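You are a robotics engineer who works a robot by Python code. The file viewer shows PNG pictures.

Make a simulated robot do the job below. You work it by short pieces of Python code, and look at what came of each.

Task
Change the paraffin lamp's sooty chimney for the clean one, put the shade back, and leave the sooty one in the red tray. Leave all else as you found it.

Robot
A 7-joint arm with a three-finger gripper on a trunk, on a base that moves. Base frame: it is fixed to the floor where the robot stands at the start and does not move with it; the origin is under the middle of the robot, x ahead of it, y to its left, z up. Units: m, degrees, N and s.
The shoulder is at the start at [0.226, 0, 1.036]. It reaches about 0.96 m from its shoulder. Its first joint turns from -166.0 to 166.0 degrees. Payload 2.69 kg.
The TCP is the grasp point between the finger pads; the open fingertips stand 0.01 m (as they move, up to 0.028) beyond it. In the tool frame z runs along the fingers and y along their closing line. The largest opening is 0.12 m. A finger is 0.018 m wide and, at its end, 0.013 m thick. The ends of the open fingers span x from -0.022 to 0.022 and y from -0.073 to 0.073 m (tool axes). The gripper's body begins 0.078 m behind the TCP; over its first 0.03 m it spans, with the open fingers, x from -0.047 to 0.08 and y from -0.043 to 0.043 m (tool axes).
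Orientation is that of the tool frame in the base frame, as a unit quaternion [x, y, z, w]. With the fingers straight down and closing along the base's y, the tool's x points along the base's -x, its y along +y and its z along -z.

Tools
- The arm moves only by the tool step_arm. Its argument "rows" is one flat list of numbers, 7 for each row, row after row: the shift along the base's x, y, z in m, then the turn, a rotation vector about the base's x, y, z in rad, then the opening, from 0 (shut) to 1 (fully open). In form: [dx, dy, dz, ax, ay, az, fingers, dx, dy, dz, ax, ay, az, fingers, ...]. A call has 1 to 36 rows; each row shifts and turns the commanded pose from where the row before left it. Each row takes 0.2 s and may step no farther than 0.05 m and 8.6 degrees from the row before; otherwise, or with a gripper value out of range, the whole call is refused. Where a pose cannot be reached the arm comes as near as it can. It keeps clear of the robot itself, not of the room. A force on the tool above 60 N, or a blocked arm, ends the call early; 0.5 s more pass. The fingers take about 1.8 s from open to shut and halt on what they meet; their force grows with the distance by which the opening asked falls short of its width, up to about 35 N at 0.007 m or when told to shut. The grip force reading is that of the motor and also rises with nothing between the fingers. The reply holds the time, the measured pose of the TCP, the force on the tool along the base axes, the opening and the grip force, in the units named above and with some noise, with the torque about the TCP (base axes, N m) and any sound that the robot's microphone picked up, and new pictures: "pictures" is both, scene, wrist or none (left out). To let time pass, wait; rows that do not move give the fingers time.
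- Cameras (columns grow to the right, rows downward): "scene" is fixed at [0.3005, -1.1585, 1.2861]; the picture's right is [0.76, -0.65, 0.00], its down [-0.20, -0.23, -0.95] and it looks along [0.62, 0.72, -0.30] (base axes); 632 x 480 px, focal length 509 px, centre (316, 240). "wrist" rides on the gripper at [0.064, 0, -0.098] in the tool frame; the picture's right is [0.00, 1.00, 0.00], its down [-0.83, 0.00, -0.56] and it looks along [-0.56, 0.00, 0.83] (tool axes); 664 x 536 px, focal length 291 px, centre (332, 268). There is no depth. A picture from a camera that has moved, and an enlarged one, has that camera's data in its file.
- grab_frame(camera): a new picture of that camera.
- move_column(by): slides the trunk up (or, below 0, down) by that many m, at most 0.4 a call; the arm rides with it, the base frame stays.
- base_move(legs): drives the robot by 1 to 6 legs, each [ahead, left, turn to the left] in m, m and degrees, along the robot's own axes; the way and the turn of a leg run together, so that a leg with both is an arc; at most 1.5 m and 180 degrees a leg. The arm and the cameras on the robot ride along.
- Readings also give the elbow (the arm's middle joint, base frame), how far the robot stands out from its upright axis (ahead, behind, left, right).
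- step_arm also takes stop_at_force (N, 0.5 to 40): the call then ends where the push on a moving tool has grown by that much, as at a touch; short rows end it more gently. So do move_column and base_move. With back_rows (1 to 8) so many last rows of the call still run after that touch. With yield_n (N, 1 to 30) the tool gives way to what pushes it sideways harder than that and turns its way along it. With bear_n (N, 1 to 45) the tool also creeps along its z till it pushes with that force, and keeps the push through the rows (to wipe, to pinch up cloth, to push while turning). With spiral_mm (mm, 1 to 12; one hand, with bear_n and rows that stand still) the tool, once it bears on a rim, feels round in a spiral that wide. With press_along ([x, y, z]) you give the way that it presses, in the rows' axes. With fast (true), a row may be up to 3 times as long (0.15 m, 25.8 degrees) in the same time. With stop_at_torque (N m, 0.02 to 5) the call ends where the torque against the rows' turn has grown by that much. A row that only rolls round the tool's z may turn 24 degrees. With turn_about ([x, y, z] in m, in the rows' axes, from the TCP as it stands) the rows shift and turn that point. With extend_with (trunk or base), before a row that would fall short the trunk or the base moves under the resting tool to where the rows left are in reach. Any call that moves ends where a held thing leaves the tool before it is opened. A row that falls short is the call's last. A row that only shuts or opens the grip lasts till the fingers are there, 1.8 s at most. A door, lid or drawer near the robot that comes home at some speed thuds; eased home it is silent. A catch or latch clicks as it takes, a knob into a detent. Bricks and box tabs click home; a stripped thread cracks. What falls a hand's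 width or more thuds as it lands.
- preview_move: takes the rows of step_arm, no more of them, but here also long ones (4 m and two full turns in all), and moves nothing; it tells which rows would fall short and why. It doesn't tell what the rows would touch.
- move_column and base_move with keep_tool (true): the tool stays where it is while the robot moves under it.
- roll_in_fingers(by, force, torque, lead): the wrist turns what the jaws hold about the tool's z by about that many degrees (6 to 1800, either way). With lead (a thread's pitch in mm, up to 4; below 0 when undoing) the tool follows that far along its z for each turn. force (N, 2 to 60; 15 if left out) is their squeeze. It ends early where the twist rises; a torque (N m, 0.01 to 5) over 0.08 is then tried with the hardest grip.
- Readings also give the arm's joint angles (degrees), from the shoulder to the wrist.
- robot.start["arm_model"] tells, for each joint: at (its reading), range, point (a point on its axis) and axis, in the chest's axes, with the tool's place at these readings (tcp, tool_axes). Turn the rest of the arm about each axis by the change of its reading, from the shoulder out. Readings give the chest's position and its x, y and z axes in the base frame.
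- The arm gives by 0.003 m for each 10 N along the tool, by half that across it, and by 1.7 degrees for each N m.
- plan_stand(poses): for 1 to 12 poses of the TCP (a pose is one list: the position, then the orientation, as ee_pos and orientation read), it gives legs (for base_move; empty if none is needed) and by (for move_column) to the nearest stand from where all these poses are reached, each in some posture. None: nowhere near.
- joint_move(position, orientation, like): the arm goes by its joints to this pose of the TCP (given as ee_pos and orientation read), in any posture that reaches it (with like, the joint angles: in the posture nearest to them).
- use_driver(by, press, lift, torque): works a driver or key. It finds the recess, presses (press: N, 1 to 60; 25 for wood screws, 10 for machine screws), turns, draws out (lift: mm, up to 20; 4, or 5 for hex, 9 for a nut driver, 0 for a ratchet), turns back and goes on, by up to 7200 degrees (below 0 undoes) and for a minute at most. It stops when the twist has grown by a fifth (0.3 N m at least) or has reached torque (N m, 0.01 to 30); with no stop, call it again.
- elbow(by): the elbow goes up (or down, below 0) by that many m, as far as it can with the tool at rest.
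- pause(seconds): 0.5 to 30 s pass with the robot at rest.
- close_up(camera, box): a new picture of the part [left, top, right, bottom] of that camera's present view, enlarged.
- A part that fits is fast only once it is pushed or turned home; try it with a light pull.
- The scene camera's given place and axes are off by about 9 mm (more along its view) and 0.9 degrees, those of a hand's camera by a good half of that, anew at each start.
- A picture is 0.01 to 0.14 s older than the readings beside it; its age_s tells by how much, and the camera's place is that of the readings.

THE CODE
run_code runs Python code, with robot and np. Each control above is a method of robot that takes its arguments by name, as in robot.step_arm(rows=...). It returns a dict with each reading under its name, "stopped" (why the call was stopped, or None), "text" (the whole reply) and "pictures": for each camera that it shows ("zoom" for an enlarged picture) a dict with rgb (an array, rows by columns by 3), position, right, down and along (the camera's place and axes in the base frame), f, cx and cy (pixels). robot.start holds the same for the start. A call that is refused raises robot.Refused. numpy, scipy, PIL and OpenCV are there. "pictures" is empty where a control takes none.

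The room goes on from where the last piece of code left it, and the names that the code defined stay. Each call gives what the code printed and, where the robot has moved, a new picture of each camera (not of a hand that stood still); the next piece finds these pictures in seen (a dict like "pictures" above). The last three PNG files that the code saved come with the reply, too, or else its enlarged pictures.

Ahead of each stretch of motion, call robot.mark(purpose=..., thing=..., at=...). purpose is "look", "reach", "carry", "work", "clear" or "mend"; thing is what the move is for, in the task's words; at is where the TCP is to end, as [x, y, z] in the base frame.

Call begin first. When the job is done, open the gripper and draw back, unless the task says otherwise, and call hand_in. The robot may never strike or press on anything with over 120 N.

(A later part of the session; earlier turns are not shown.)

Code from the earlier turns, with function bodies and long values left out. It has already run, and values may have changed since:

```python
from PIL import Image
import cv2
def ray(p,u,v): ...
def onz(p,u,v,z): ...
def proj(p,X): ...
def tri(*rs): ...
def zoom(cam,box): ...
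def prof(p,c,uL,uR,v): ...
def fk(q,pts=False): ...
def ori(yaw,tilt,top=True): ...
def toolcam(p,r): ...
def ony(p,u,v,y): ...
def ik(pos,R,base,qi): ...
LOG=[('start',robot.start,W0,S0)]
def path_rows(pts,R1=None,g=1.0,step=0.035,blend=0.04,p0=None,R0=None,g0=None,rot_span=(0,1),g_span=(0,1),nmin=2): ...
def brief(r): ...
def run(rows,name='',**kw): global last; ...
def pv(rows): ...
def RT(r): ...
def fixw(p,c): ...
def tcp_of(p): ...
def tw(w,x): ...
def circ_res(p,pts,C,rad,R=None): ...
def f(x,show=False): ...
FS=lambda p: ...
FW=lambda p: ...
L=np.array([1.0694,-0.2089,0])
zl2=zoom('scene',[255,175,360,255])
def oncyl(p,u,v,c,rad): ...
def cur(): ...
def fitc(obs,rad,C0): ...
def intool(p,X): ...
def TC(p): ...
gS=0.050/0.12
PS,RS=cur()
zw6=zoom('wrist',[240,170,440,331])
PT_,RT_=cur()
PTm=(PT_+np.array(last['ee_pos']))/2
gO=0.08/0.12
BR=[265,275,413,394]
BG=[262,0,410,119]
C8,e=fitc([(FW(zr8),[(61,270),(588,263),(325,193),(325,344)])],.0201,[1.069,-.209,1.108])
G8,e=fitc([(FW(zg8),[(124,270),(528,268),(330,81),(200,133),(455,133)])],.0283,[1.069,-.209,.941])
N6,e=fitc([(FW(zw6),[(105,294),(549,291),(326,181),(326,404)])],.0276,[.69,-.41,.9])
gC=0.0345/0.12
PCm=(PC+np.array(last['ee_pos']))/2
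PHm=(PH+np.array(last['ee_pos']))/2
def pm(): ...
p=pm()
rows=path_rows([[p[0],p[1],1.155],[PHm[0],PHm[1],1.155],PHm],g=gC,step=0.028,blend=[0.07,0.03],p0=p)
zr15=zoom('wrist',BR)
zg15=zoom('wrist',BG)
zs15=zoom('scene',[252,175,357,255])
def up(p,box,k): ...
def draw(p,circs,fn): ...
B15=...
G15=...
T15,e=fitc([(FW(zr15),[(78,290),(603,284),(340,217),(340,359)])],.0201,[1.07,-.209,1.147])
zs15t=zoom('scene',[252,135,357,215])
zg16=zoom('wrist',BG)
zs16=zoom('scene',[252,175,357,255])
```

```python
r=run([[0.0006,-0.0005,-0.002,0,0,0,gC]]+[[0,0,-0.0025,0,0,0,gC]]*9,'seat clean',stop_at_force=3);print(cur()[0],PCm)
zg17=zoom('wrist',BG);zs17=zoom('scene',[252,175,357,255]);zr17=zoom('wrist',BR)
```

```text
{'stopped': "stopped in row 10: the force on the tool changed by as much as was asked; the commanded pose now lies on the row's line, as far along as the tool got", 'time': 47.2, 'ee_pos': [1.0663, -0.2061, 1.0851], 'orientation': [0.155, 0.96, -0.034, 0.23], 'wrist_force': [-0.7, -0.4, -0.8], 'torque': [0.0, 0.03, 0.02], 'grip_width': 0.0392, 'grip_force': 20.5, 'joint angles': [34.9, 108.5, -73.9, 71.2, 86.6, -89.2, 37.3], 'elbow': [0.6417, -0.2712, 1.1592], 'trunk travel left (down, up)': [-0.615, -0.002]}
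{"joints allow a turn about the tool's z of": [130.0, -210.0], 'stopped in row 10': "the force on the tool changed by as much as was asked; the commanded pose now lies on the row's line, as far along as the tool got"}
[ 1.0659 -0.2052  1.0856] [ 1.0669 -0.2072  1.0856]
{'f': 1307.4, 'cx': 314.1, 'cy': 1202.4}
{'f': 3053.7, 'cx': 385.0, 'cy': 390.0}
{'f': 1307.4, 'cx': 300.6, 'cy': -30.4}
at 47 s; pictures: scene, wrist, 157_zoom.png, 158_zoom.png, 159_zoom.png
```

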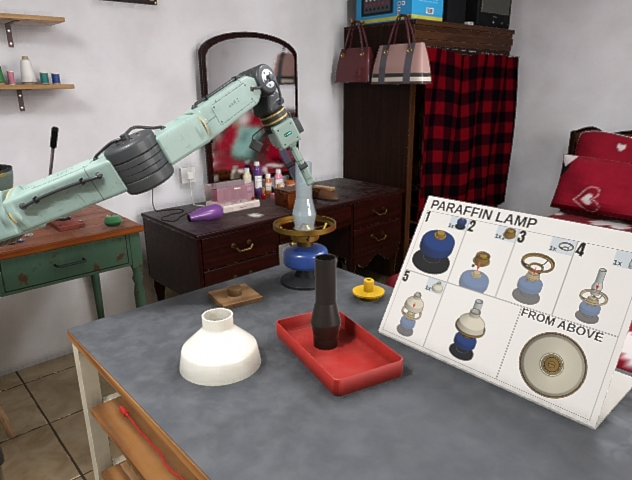

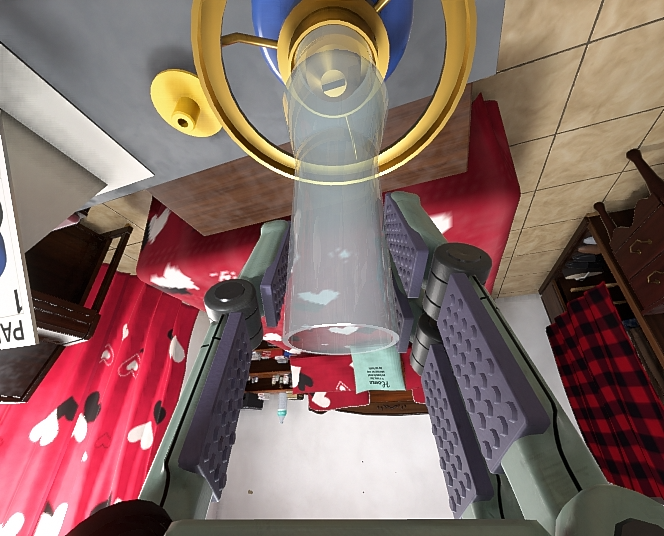

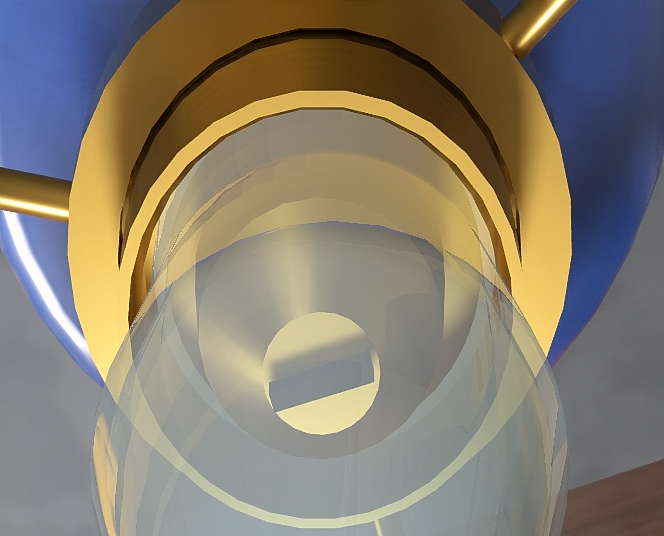

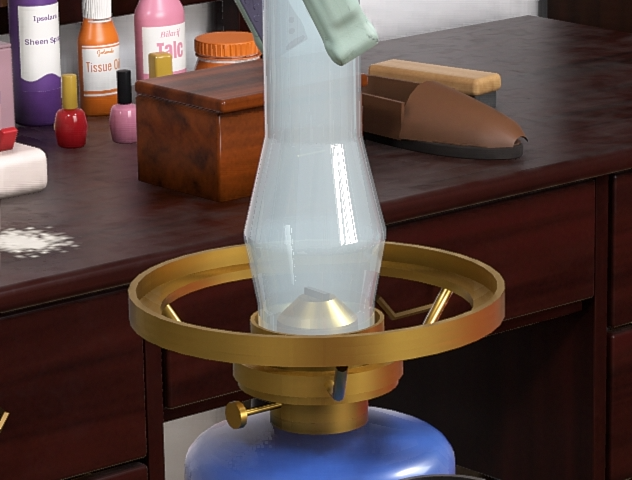

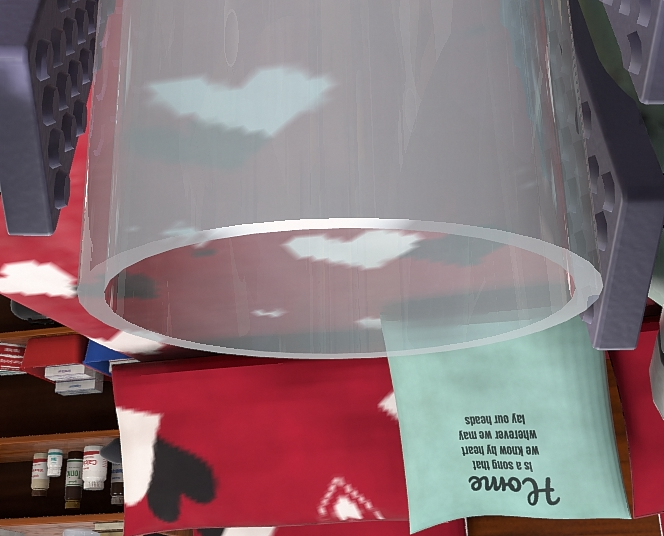

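```python
p=pm()
robot.mark(purpose='clear',thing='clean chimney',at=[0.99,-0.186,1.135])
r=run([[0,0,0,0,0,0,gO]],'open clean');p=(p+pm())/2
zr18=zoom('wrist',BR)
robot.mark(purpose='reach',thing='shade',at=PTm.tolist())
rows=path_rows([[0.99,-0.186,1.135],PTm+[0,0,0.09],PTm+[0,0,0.003]],RT_,g=0.072/0.12,g0=gO,g_span=(0.3,0.8),step=0.04,blend=[0.04,0.045],p0=p)
r=run(rows,'at shade');print(cur()[0],PTm)
zw19=zoom('wrist',[240,170,440,331]);zl4=zoom('scene',[250,155,360,260])
```

```text
{'stopped': None, 'time': 48.1, 'ee_pos': [1.0668, -0.207, 1.087], 'orientation': [0.155, 0.96, -0.034, 0.23], 'wrist_force': [-0.2, -0.2, 0.5], 'torque': [-0.01, 0.01, 0.04], 'grip_width': 0.0795, 'grip_force': 0.1, 'joint angles': [34.8, 108.6, -73.9, 71.0, 86.6, -89.3, 37.2], 'elbow': [0.6442, -0.2658, 1.1654], 'trunk travel left (down, up)': [-0.615, -0.002]}
{'mean force': [-0.23, -0.02, -0.2], "joints allow a turn about the tool's z of": [130.0, -210.0]}
{'f': 1307.4, 'cx': 300.6, 'cy': -30.4}
{'stopped': None, 'time': 52.5, 'ee_pos': [0.6846, -0.4169, 0.9116], 'orientation': [0.152, 0.96, -0.039, 0.231], 'wrist_force': [0.7, -0.4, 0.5], 'torque': [0.0, 0.04, 0.05], 'grip_width': 0.0737, 'grip_force': 0.2, 'joint angles': [102.3, 76.9, -68.5, 121.4, 82.4, -88.9, 13.6], 'elbow': [0.2572, -0.3295, 0.9672], 'trunk travel left (down, up)': [-0.615, -0.002]}
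{"joints allow a turn about the tool's z of": [160.0, -180.0]}
[ 0.6843 -0.4165  0.912 ] [ 0.6845 -0.4166  0.9068]
{'f': 967.5, 'cx': 305.4, 'cy': 326.1}
{'f': 2326.6, 'cx': 366.3, 'cy': 388.6}
at 53 s; pictures: scene, wrist, 164_zoom.png, 168_zoom.png, 169_zoom.png
```

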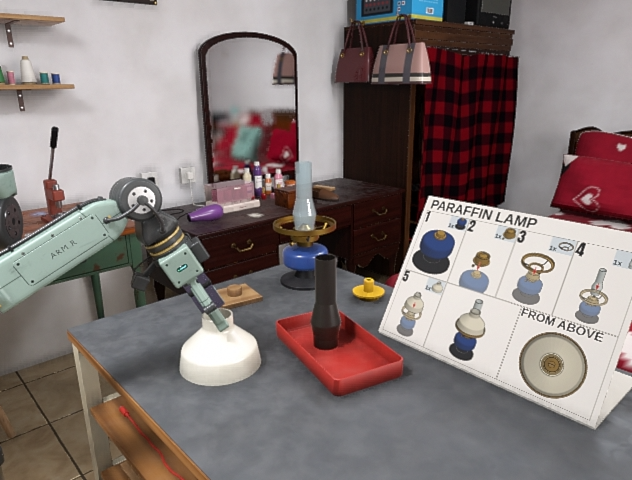

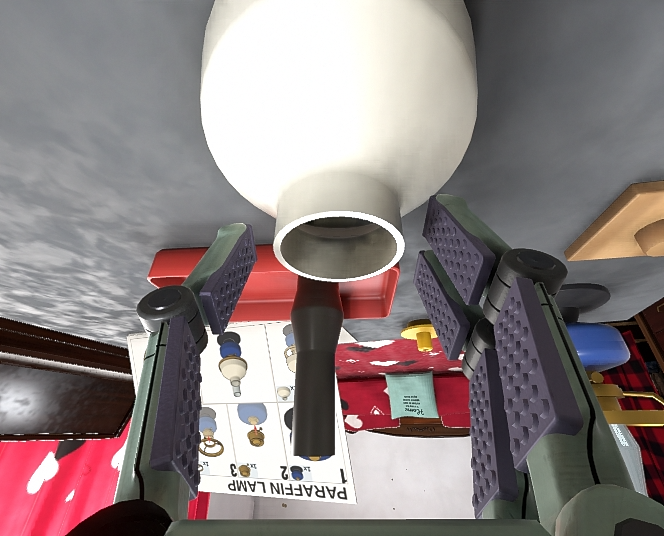

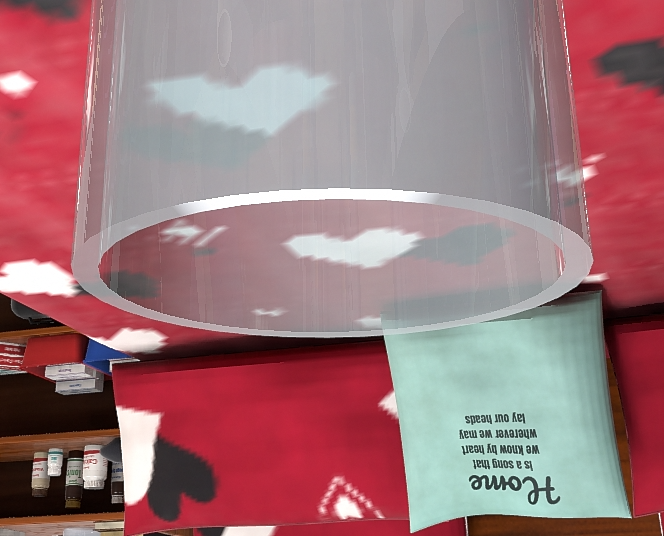

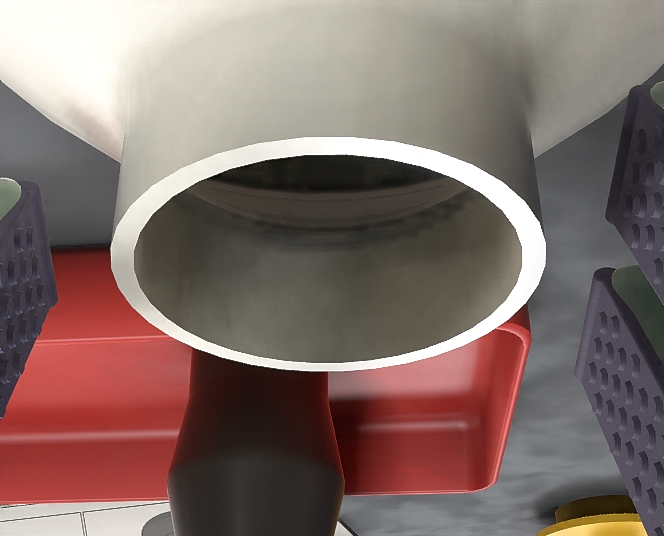

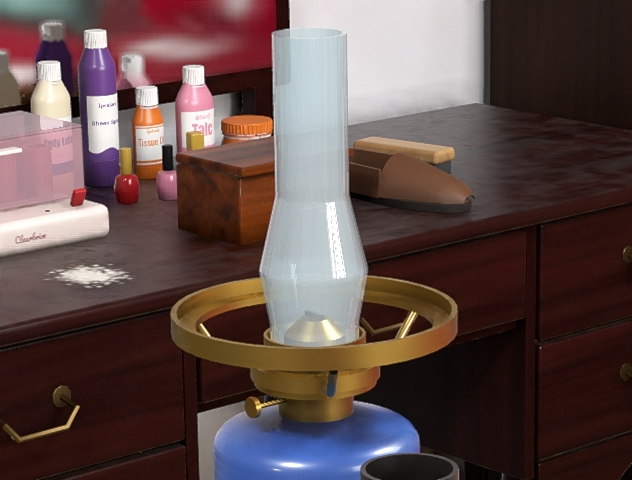

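```python
N19,e=fitc([(FW(zw19),[(111,257),(546,254),(328,136),(328,372)])],.0276,[.69,-.41,.9]);now=intool(zw19,N19);refS=intool(zw6,N6);print(N19,e,now,refS)
p,R=cur();d=R.apply(now-refS);print(d)
assert np.abs(d).max()<0.007
robot.mark(purpose='reach',thing='shade',at=(p+d).tolist())
r=run([[*d,0,0,0,0.067/0.12],[0,0,0,0,0,0,gS],[0,0,0,0,0,0,gS],[0,0,0,0,0,0,gS]],'grip shade 2');print(cur()[0])
zw20=zoom('wrist',[240,170,440,331])
```

```text
[ 0.6934 -0.4192  0.8965] [ 0.0169  0.0167 -0.0255 -0.0388] [-0.0014  0.0004  0.0181] [-0.0042  0.0002  0.0135]
[-0.0003  0.0003 -0.0054]
{'stopped': None, 'time': 53.8, 'ee_pos': [0.6853, -0.4152, 0.9057], 'orientation': [0.152, 0.96, -0.039, 0.231], 'wrist_force': [0.2, -0.4, 0.2], 'torque': [-0.08, 0.03, -0.05], 'grip_width': 0.0532, 'grip_force': 13.7, 'joint angles': [102.4, 76.4, -69.0, 121.7, 81.8, -88.6, 13.6], 'elbow': [0.2575, -0.3321, 0.9662], 'trunk travel left (down, up)': [-0.615, -0.002]}
{'mean force': [-0.02, -0.44, -0.17], "joints allow a turn about the tool's z of": [160.0, -180.0]}
[ 0.6859 -0.4159  0.9069]
{'f': 967.5, 'cx': 305.4, 'cy': 326.1}
at 54 s; pictures: scene, wrist, 174_zoom.png
```

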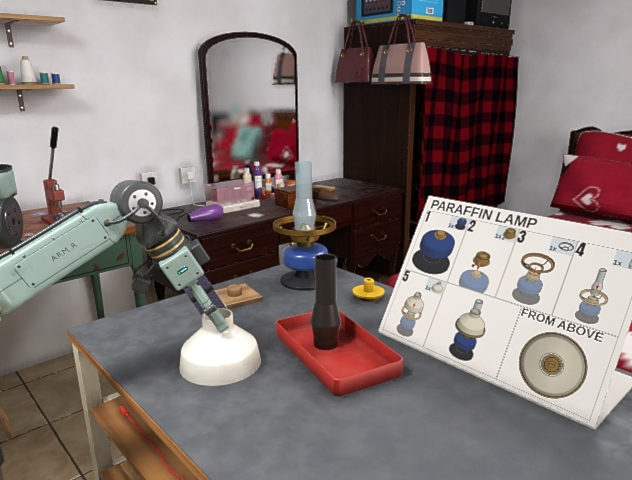

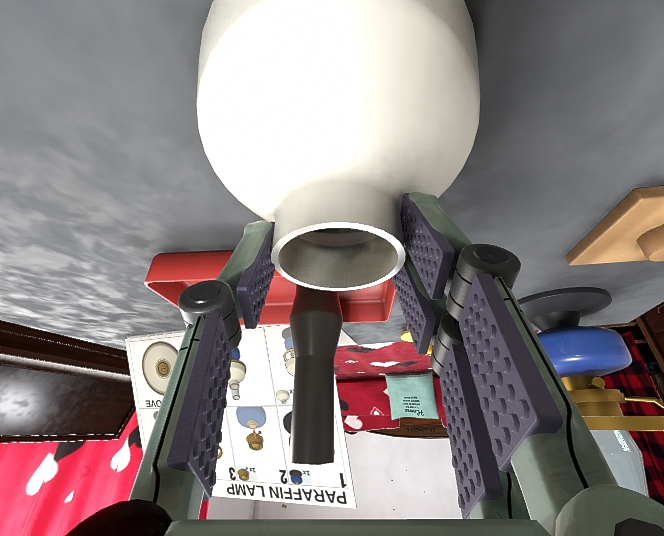

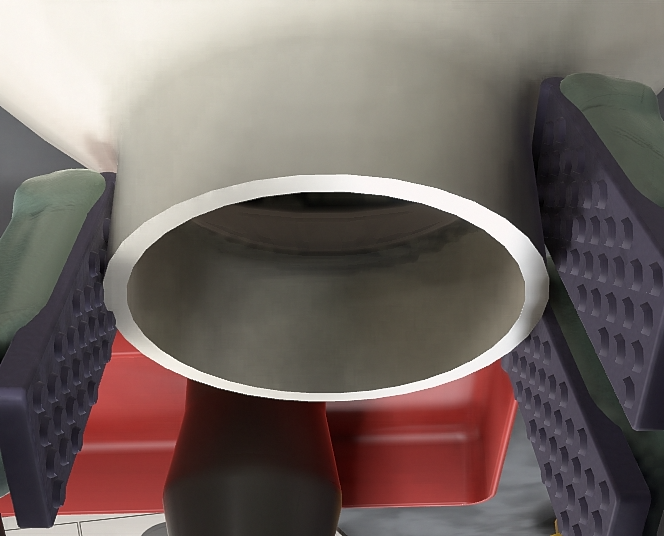

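```python
N20,e=fitc([(FW(zw20),[(103,290),(550,287),(326,174),(326,401)])],.0276,[.69,-.41,.9]);nS=intool(zw20,N20);print(nS,e)
p=pm();tS=np.array([1.0697,-0.2087,1.0465])-RS.apply(nS);print(tS,PS)
robot.mark(purpose='carry',thing='shade',at=tS.tolist())
rows=path_rows([[p[0],p[1],1.09],[0.965,-0.262,1.243],[tS[0],tS[1],1.243],[tS[0],tS[1],1.155]],RS,g=gS,step=0.036,blend=[0.12,0.05,0.03],p0=p);
t=robot.preview_move(rows=rows.ravel().tolist())['text'];print(t)
assert 'every row is in reach' in t
r=run(rows,'shade over');print(cur()[0])
zs21=zoom('scene',[240,135,372,245])
Np=tw(LOG[-1][2],nS);print(Np)
draw(FS(zs21),[([L[0],L[1],Np[2]],.0276,(255,0,0)),([L[0],L[1],Np[2]-0.1],.075,(255,0,0)),([L[0],L[1],0.9535],.0795,(0,255,0))],'a.png')
```

```text
[-0.0034  0.0001  0.0132] [ 0.4927  0.4866 -0.7905 -1.1937]
[ 1.0612 -0.206   1.0567] [ 1.0613 -0.2053  1.0571]
every row is in reach
{'stopped': None, 'time': 58.7, 'ee_pos': [1.0603, -0.2047, 1.1538], 'orientation': [0.154, 0.96, -0.038, 0.233], 'wrist_force': [-0.1, 0.2, -2.5], 'torque': [0.04, -0.01, -0.01], 'grip_width': 0.0532, 'grip_force': 13.5, 'joint angles': [31.5, 113.3, -70.2, 62.9, 87.4, -94.9, 33.0], 'elbow': [0.6474, -0.243, 1.1927], 'trunk travel left (down, up)': [-0.615, -0.002]}
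{"joints allow a turn about the tool's z of": [140.0, -200.0]}
[ 1.0603 -0.2046  1.155 ]
{'f': 2220.9, 'cx': 359.6, 'cy': 458.2}
[ 1.0689 -0.2073  1.1448]
at 59 s; pictures: scene, wrist, a.png
```

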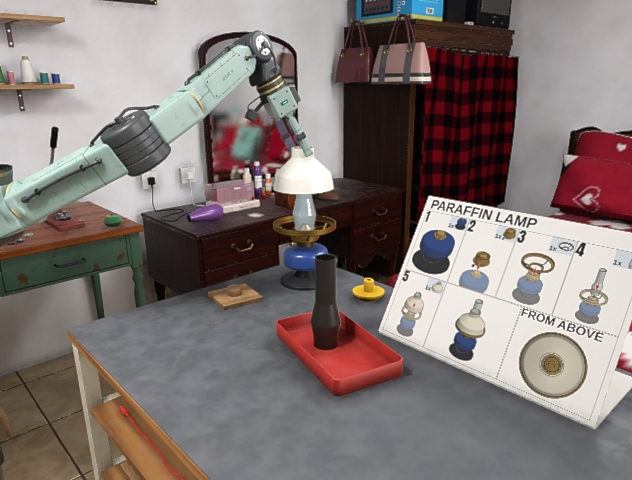

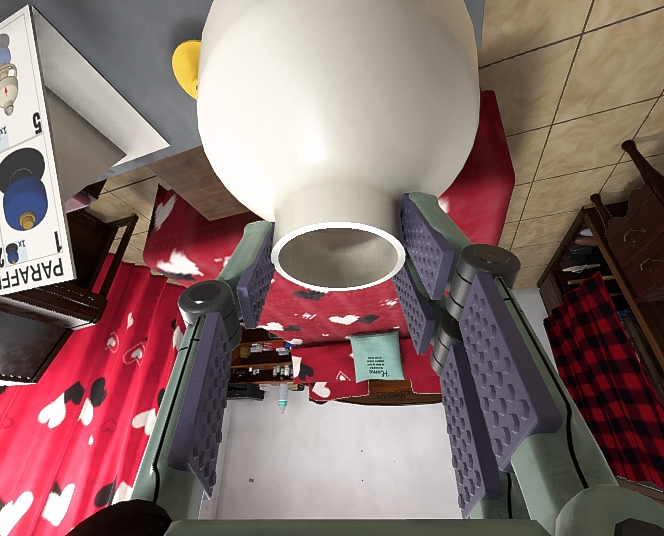

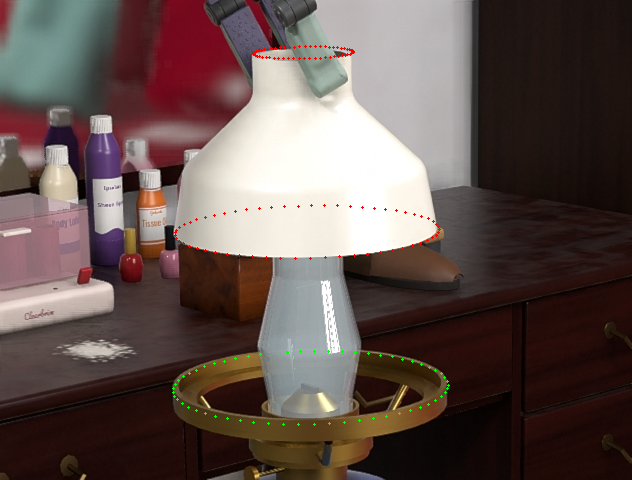

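```python
r=run([[0.0006,-0.0009,-0.005,0,0,0,gS]]+[[0,0,-0.005,0,0,0,gS]]*16,'shade down',stop_at_force=3);print(cur()[0])
zs22=zoom('scene',[255,175,360,255]);zw22=zoom('wrist',[170,0,510,274]);zw22b=zoom('wrist',[210,205,470,415])
```

```text
{'stopped': None, 'time': 62.6, 'ee_pos': [1.0597, -0.2065, 1.07], 'orientation': [0.154, 0.96, -0.038, 0.232], 'wrist_force': [-0.3, 0.1, -2.9], 'torque': [0.06, -0.01, -0.04], 'grip_width': 0.0532, 'grip_force': 13.8, 'joint angles': [36.5, 107.1, -74.0, 74.7, 85.4, -88.6, 38.8], 'elbow': [0.6358, -0.2748, 1.1552], 'trunk travel left (down, up)': [-0.615, -0.002]}
{"joints allow a turn about the tool's z of": [130.0, -210.0]}
[ 1.0614 -0.2069  1.0699]
{'f': 3053.7, 'cx': 367.0, 'cy': 390.0}
{'f': 569.1, 'cx': 316.4, 'cy': 523.4}
{'f': 743.8, 'cx': 311.6, 'cy': 160.8}
at 63 s; pictures: scene, wrist, 185_zoom.png, 186_zoom.png, 187_zoom.png
```

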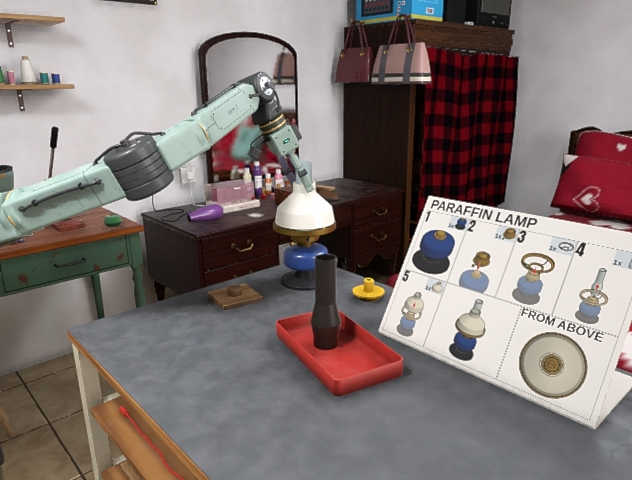

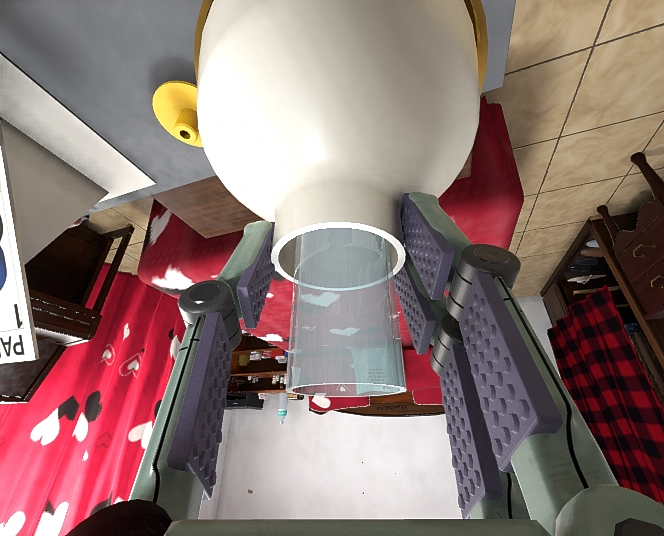

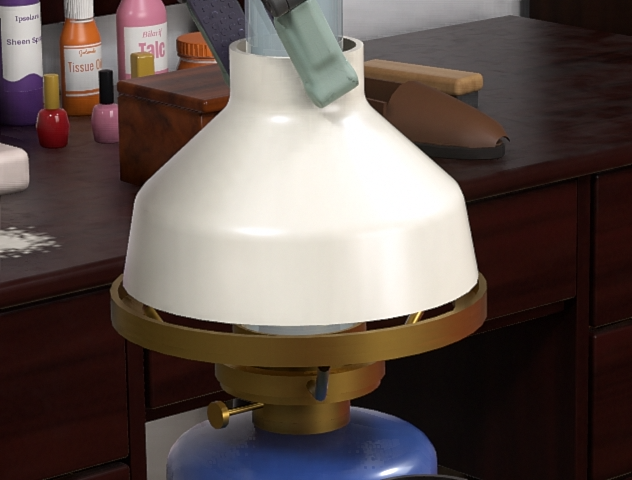

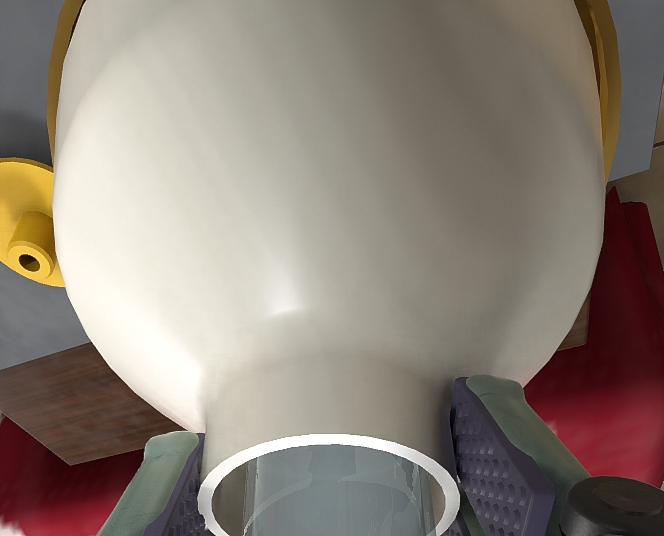

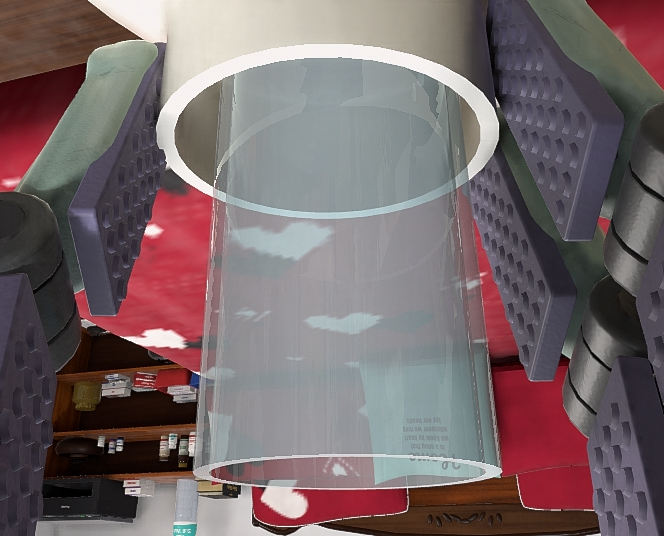

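```python
r=run([[0,0.0016,-0.002,0,0,0,gS]]+[[0,0,-0.0025,0,0,0,gS]]*8,'seat shade',stop_at_force=3);print(cur()[0],PS)
zs23=zoom('scene',[255,175,360,255]);zw23=zoom('wrist',[170,0,510,274])
```

```text
{'stopped': "stopped in row 8: the force on the tool changed by as much as was asked; the commanded pose now lies on the row's line, as far along as the tool got", 'time': 64.6, 'ee_pos': [1.0619, -0.2066, 1.0565], 'orientation': [0.154, 0.96, -0.038, 0.233], 'wrist_force': [-0.9, 0.2, -1.2], 'torque': [-0.03, 0.01, -0.03], 'grip_width': 0.0532, 'grip_force': 13.5, 'joint angles': [36.8, 105.9, -74.3, 76.0, 84.3, -88.0, 39.6], 'elbow': [0.6378, -0.2757, 1.1434], 'trunk travel left (down, up)': [-0.614, -0.001]}
{"joints allow a turn about the tool's z of": [130.0, -210.0], 'stopped in row 8': "the force on the tool changed by as much as was asked; the commanded pose now lies on the row's line, as far along as the tool got"}
[ 1.0615 -0.2065  1.0576] [ 1.0613 -0.2053  1.0571]
{'f': 3053.7, 'cx': 367.0, 'cy': 390.0}
{'f': 569.1, 'cx': 316.4, 'cy': 523.4}
at 65 s; pictures: scene, wrist, 192_zoom.png, 193_zoom.png
```

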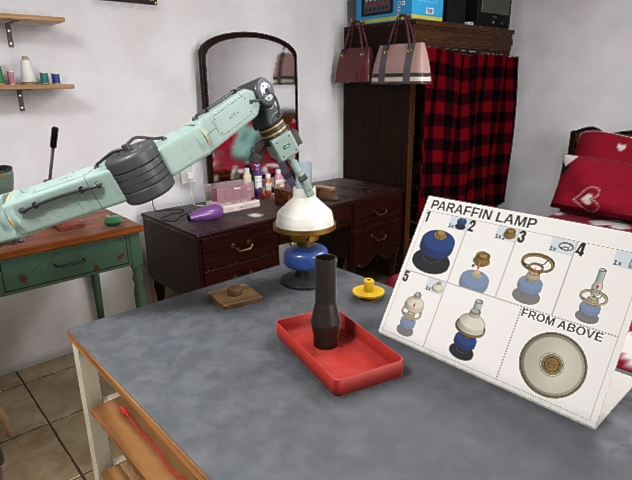

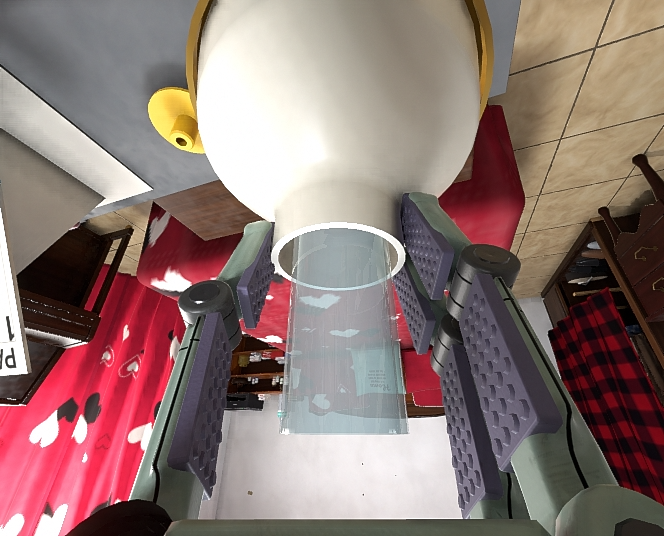

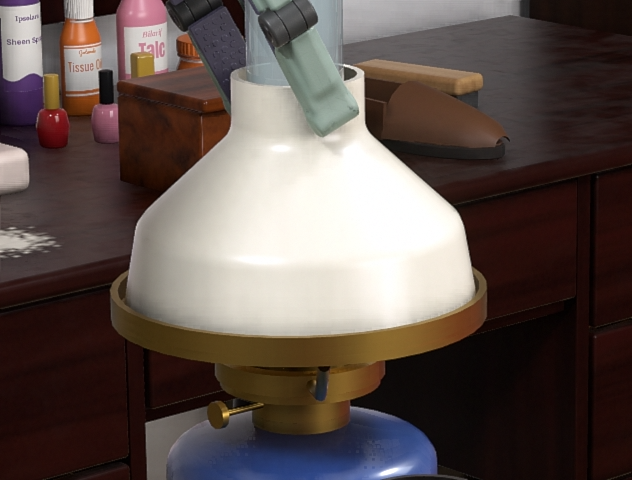

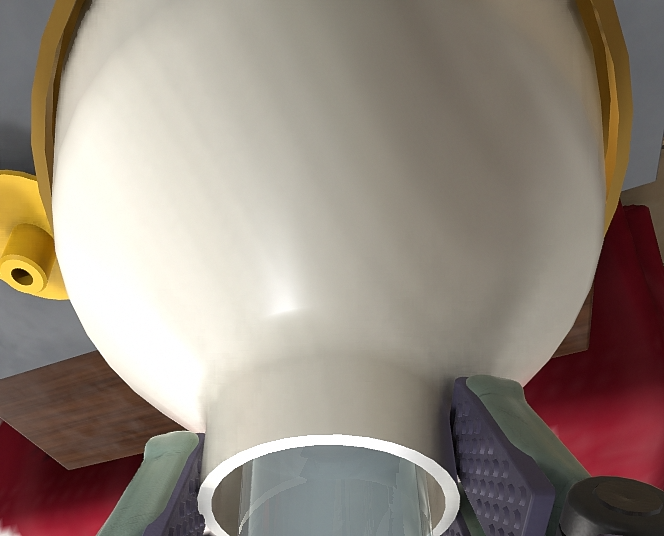

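```python
end=[0.90,-0.154,1.17]
robot.mark(purpose='clear',thing='shade',at=end)
r=run([[0,0,0,0,0,0,gO]],'open shade 2')
r=run(path_rows([end],g=1.0,g0=gO,g_span=(0,0.7),step=0.032,p0=pm()),'back')
zf=zoom('scene',[255,175,360,255]);zf2=zoom('scene',[190,150,430,400]);zf3=zoom('wrist',[200,50,480,330])
```

```text
{'stopped': None, 'time': 65.3, 'ee_pos': [1.0622, -0.2062, 1.0585], 'orientation': [0.154, 0.96, -0.038, 0.233], 'wrist_force': [-0.3, 1.0, -0.1], 'torque': [-0.01, -0.01, 0.0], 'grip_width': 0.0799, 'grip_force': 0.1, 'joint angles': [36.7, 105.9, -74.2, 75.8, 84.4, -88.0, 39.5], 'elbow': [0.6378, -0.2757, 1.1434], 'trunk travel left (down, up)': [-0.614, -0.001]}
{'mean force': [-0.12, 0.07, -0.22], "joints allow a turn about the tool's z of": [130.0, -210.0]}
{'stopped': None, 'time': 67.7, 'ee_pos': [0.9004, -0.1538, 1.1708], 'orientation': [0.153, 0.96, -0.039, 0.23], 'wrist_force': [-0.6, -0.2, 0.0], 'torque': [-0.03, 0.05, 0.01], 'grip_width': 0.1198, 'grip_force': 0.1, 'joint angles': [52.3, 114.2, -55.9, 98.2, 98.5, -101.6, 52.1], 'elbow': [0.5456, -0.3069, 1.2023], 'trunk travel left (down, up)': [-0.614, -0.001]}
{"joints allow a turn about the tool's z of": [120.0, -220.0]}
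{'f': 3053.7, 'cx': 367.0, 'cy': 390.0}
{'f': 977.2, 'cx': 327.5, 'cy': 172.8}
{'f': 557.9, 'cx': 316.7, 'cy': 417.3}
at 68 s; pictures: scene, wrist, 201_zoom.png, 202_zoom.png, 203_zoom.png
```

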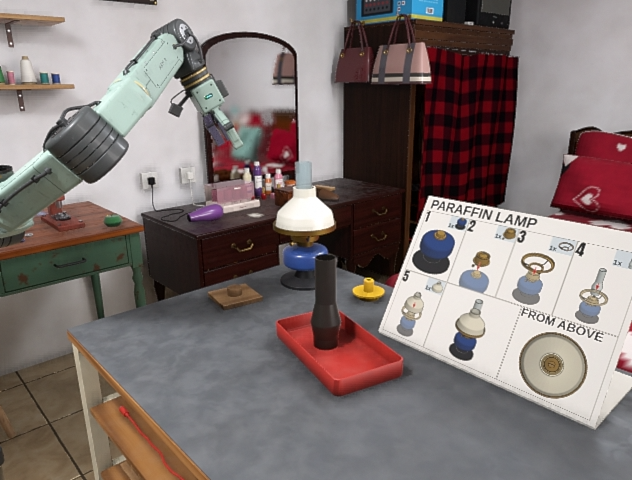

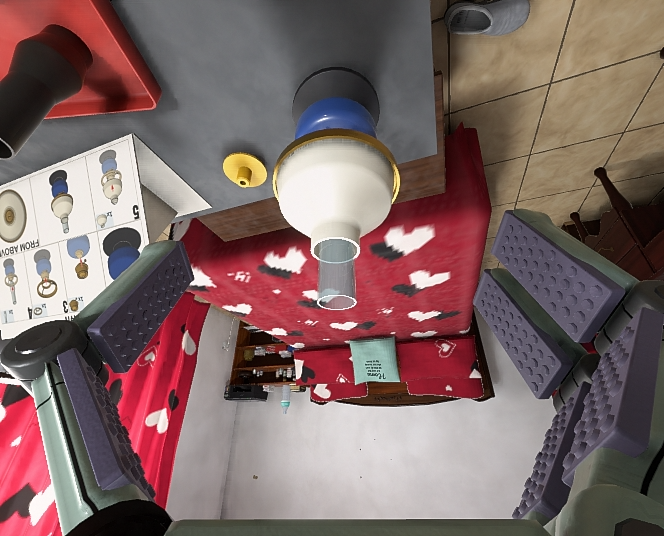

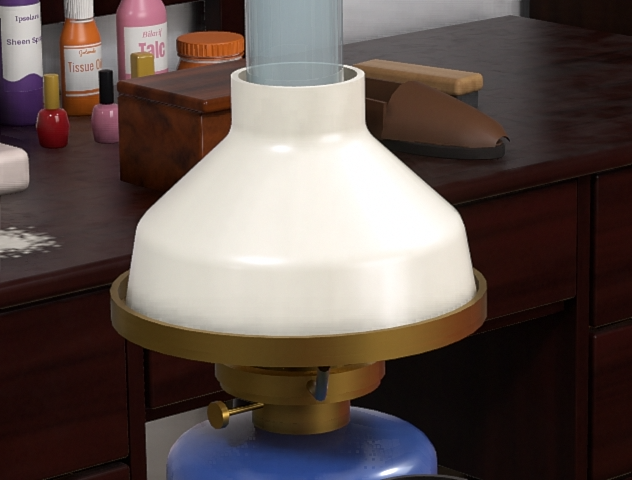

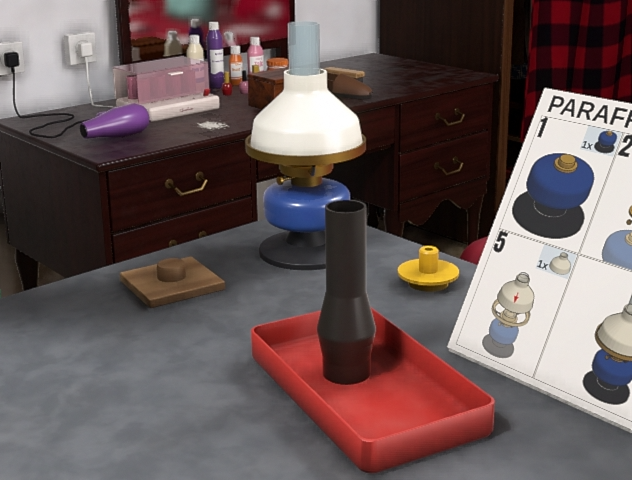

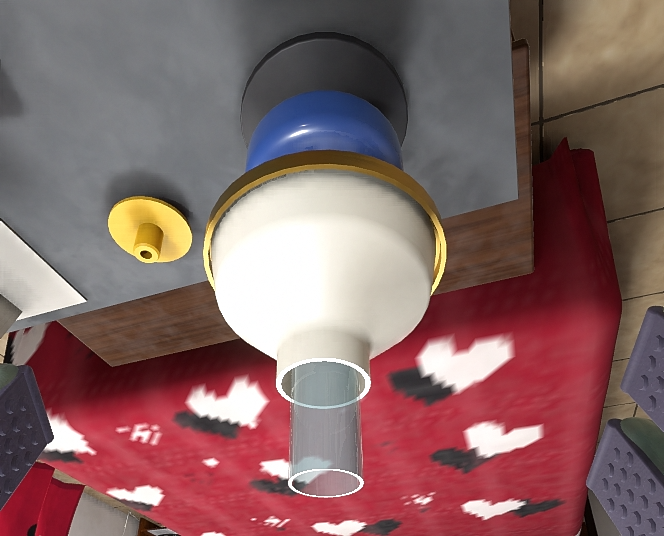

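```python
for nm,im in(('before',zl2['rgb']),('after',zf['rgb'])):
    g=np.array(im).astype(float);m=(g.min(2)>165)&(g[...,0]>=g[...,2])
    print(nm,[(v,int(np.argmax(m[v,u0:])+u0),int(u1-np.argmax(m[v,:u1][::-1]))) for v,u0,u1 in[(100,222,372),(120,222,372),(190,140,460),(250,120,490),(280,118,490)]],
      [(u,int(np.argmax(m[v0:,u])+v0)) for u,v0 in[(180,130),(410,150),(238,55),(355,55)]])
Image.fromarray(np.hstack([up(zl2,(200,40,400,170),3)['rgb'],up(zf,(200,40,400,170),3)['rgb']])).save('a.png')
```

```text
before [(100, 229, 362), (120, 230, 362), (190, 167, 432), (250, 157, 466), (280, 164, 471)] [(180, 178), (410, 172), (238, 69), (355, 68)]
after [(100, 232, 365), (120, 232, 365), (190, 169, 434), (250, 133, 469), (280, 134, 474)] [(180, 180), (410, 170), (238, 70), (355, 68)]
at 68 s; pictures: a.png
```

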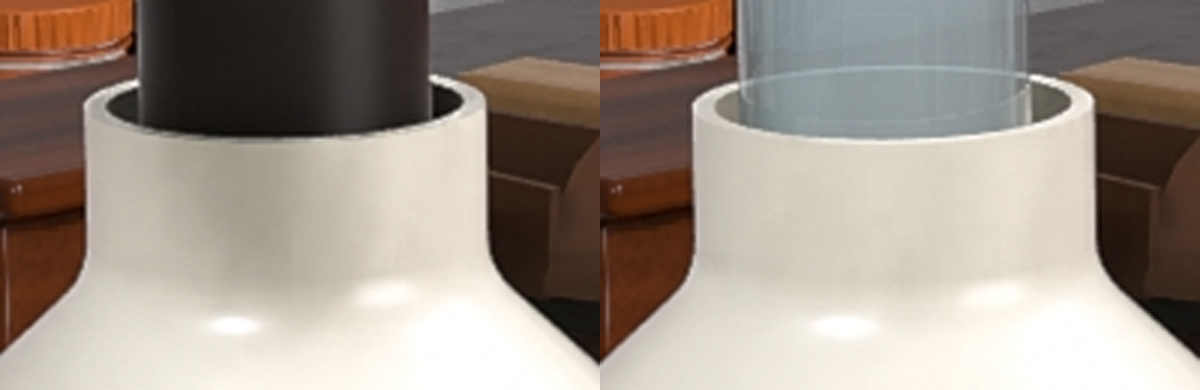

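Request:
hand_in()

```text
Handed in.
```

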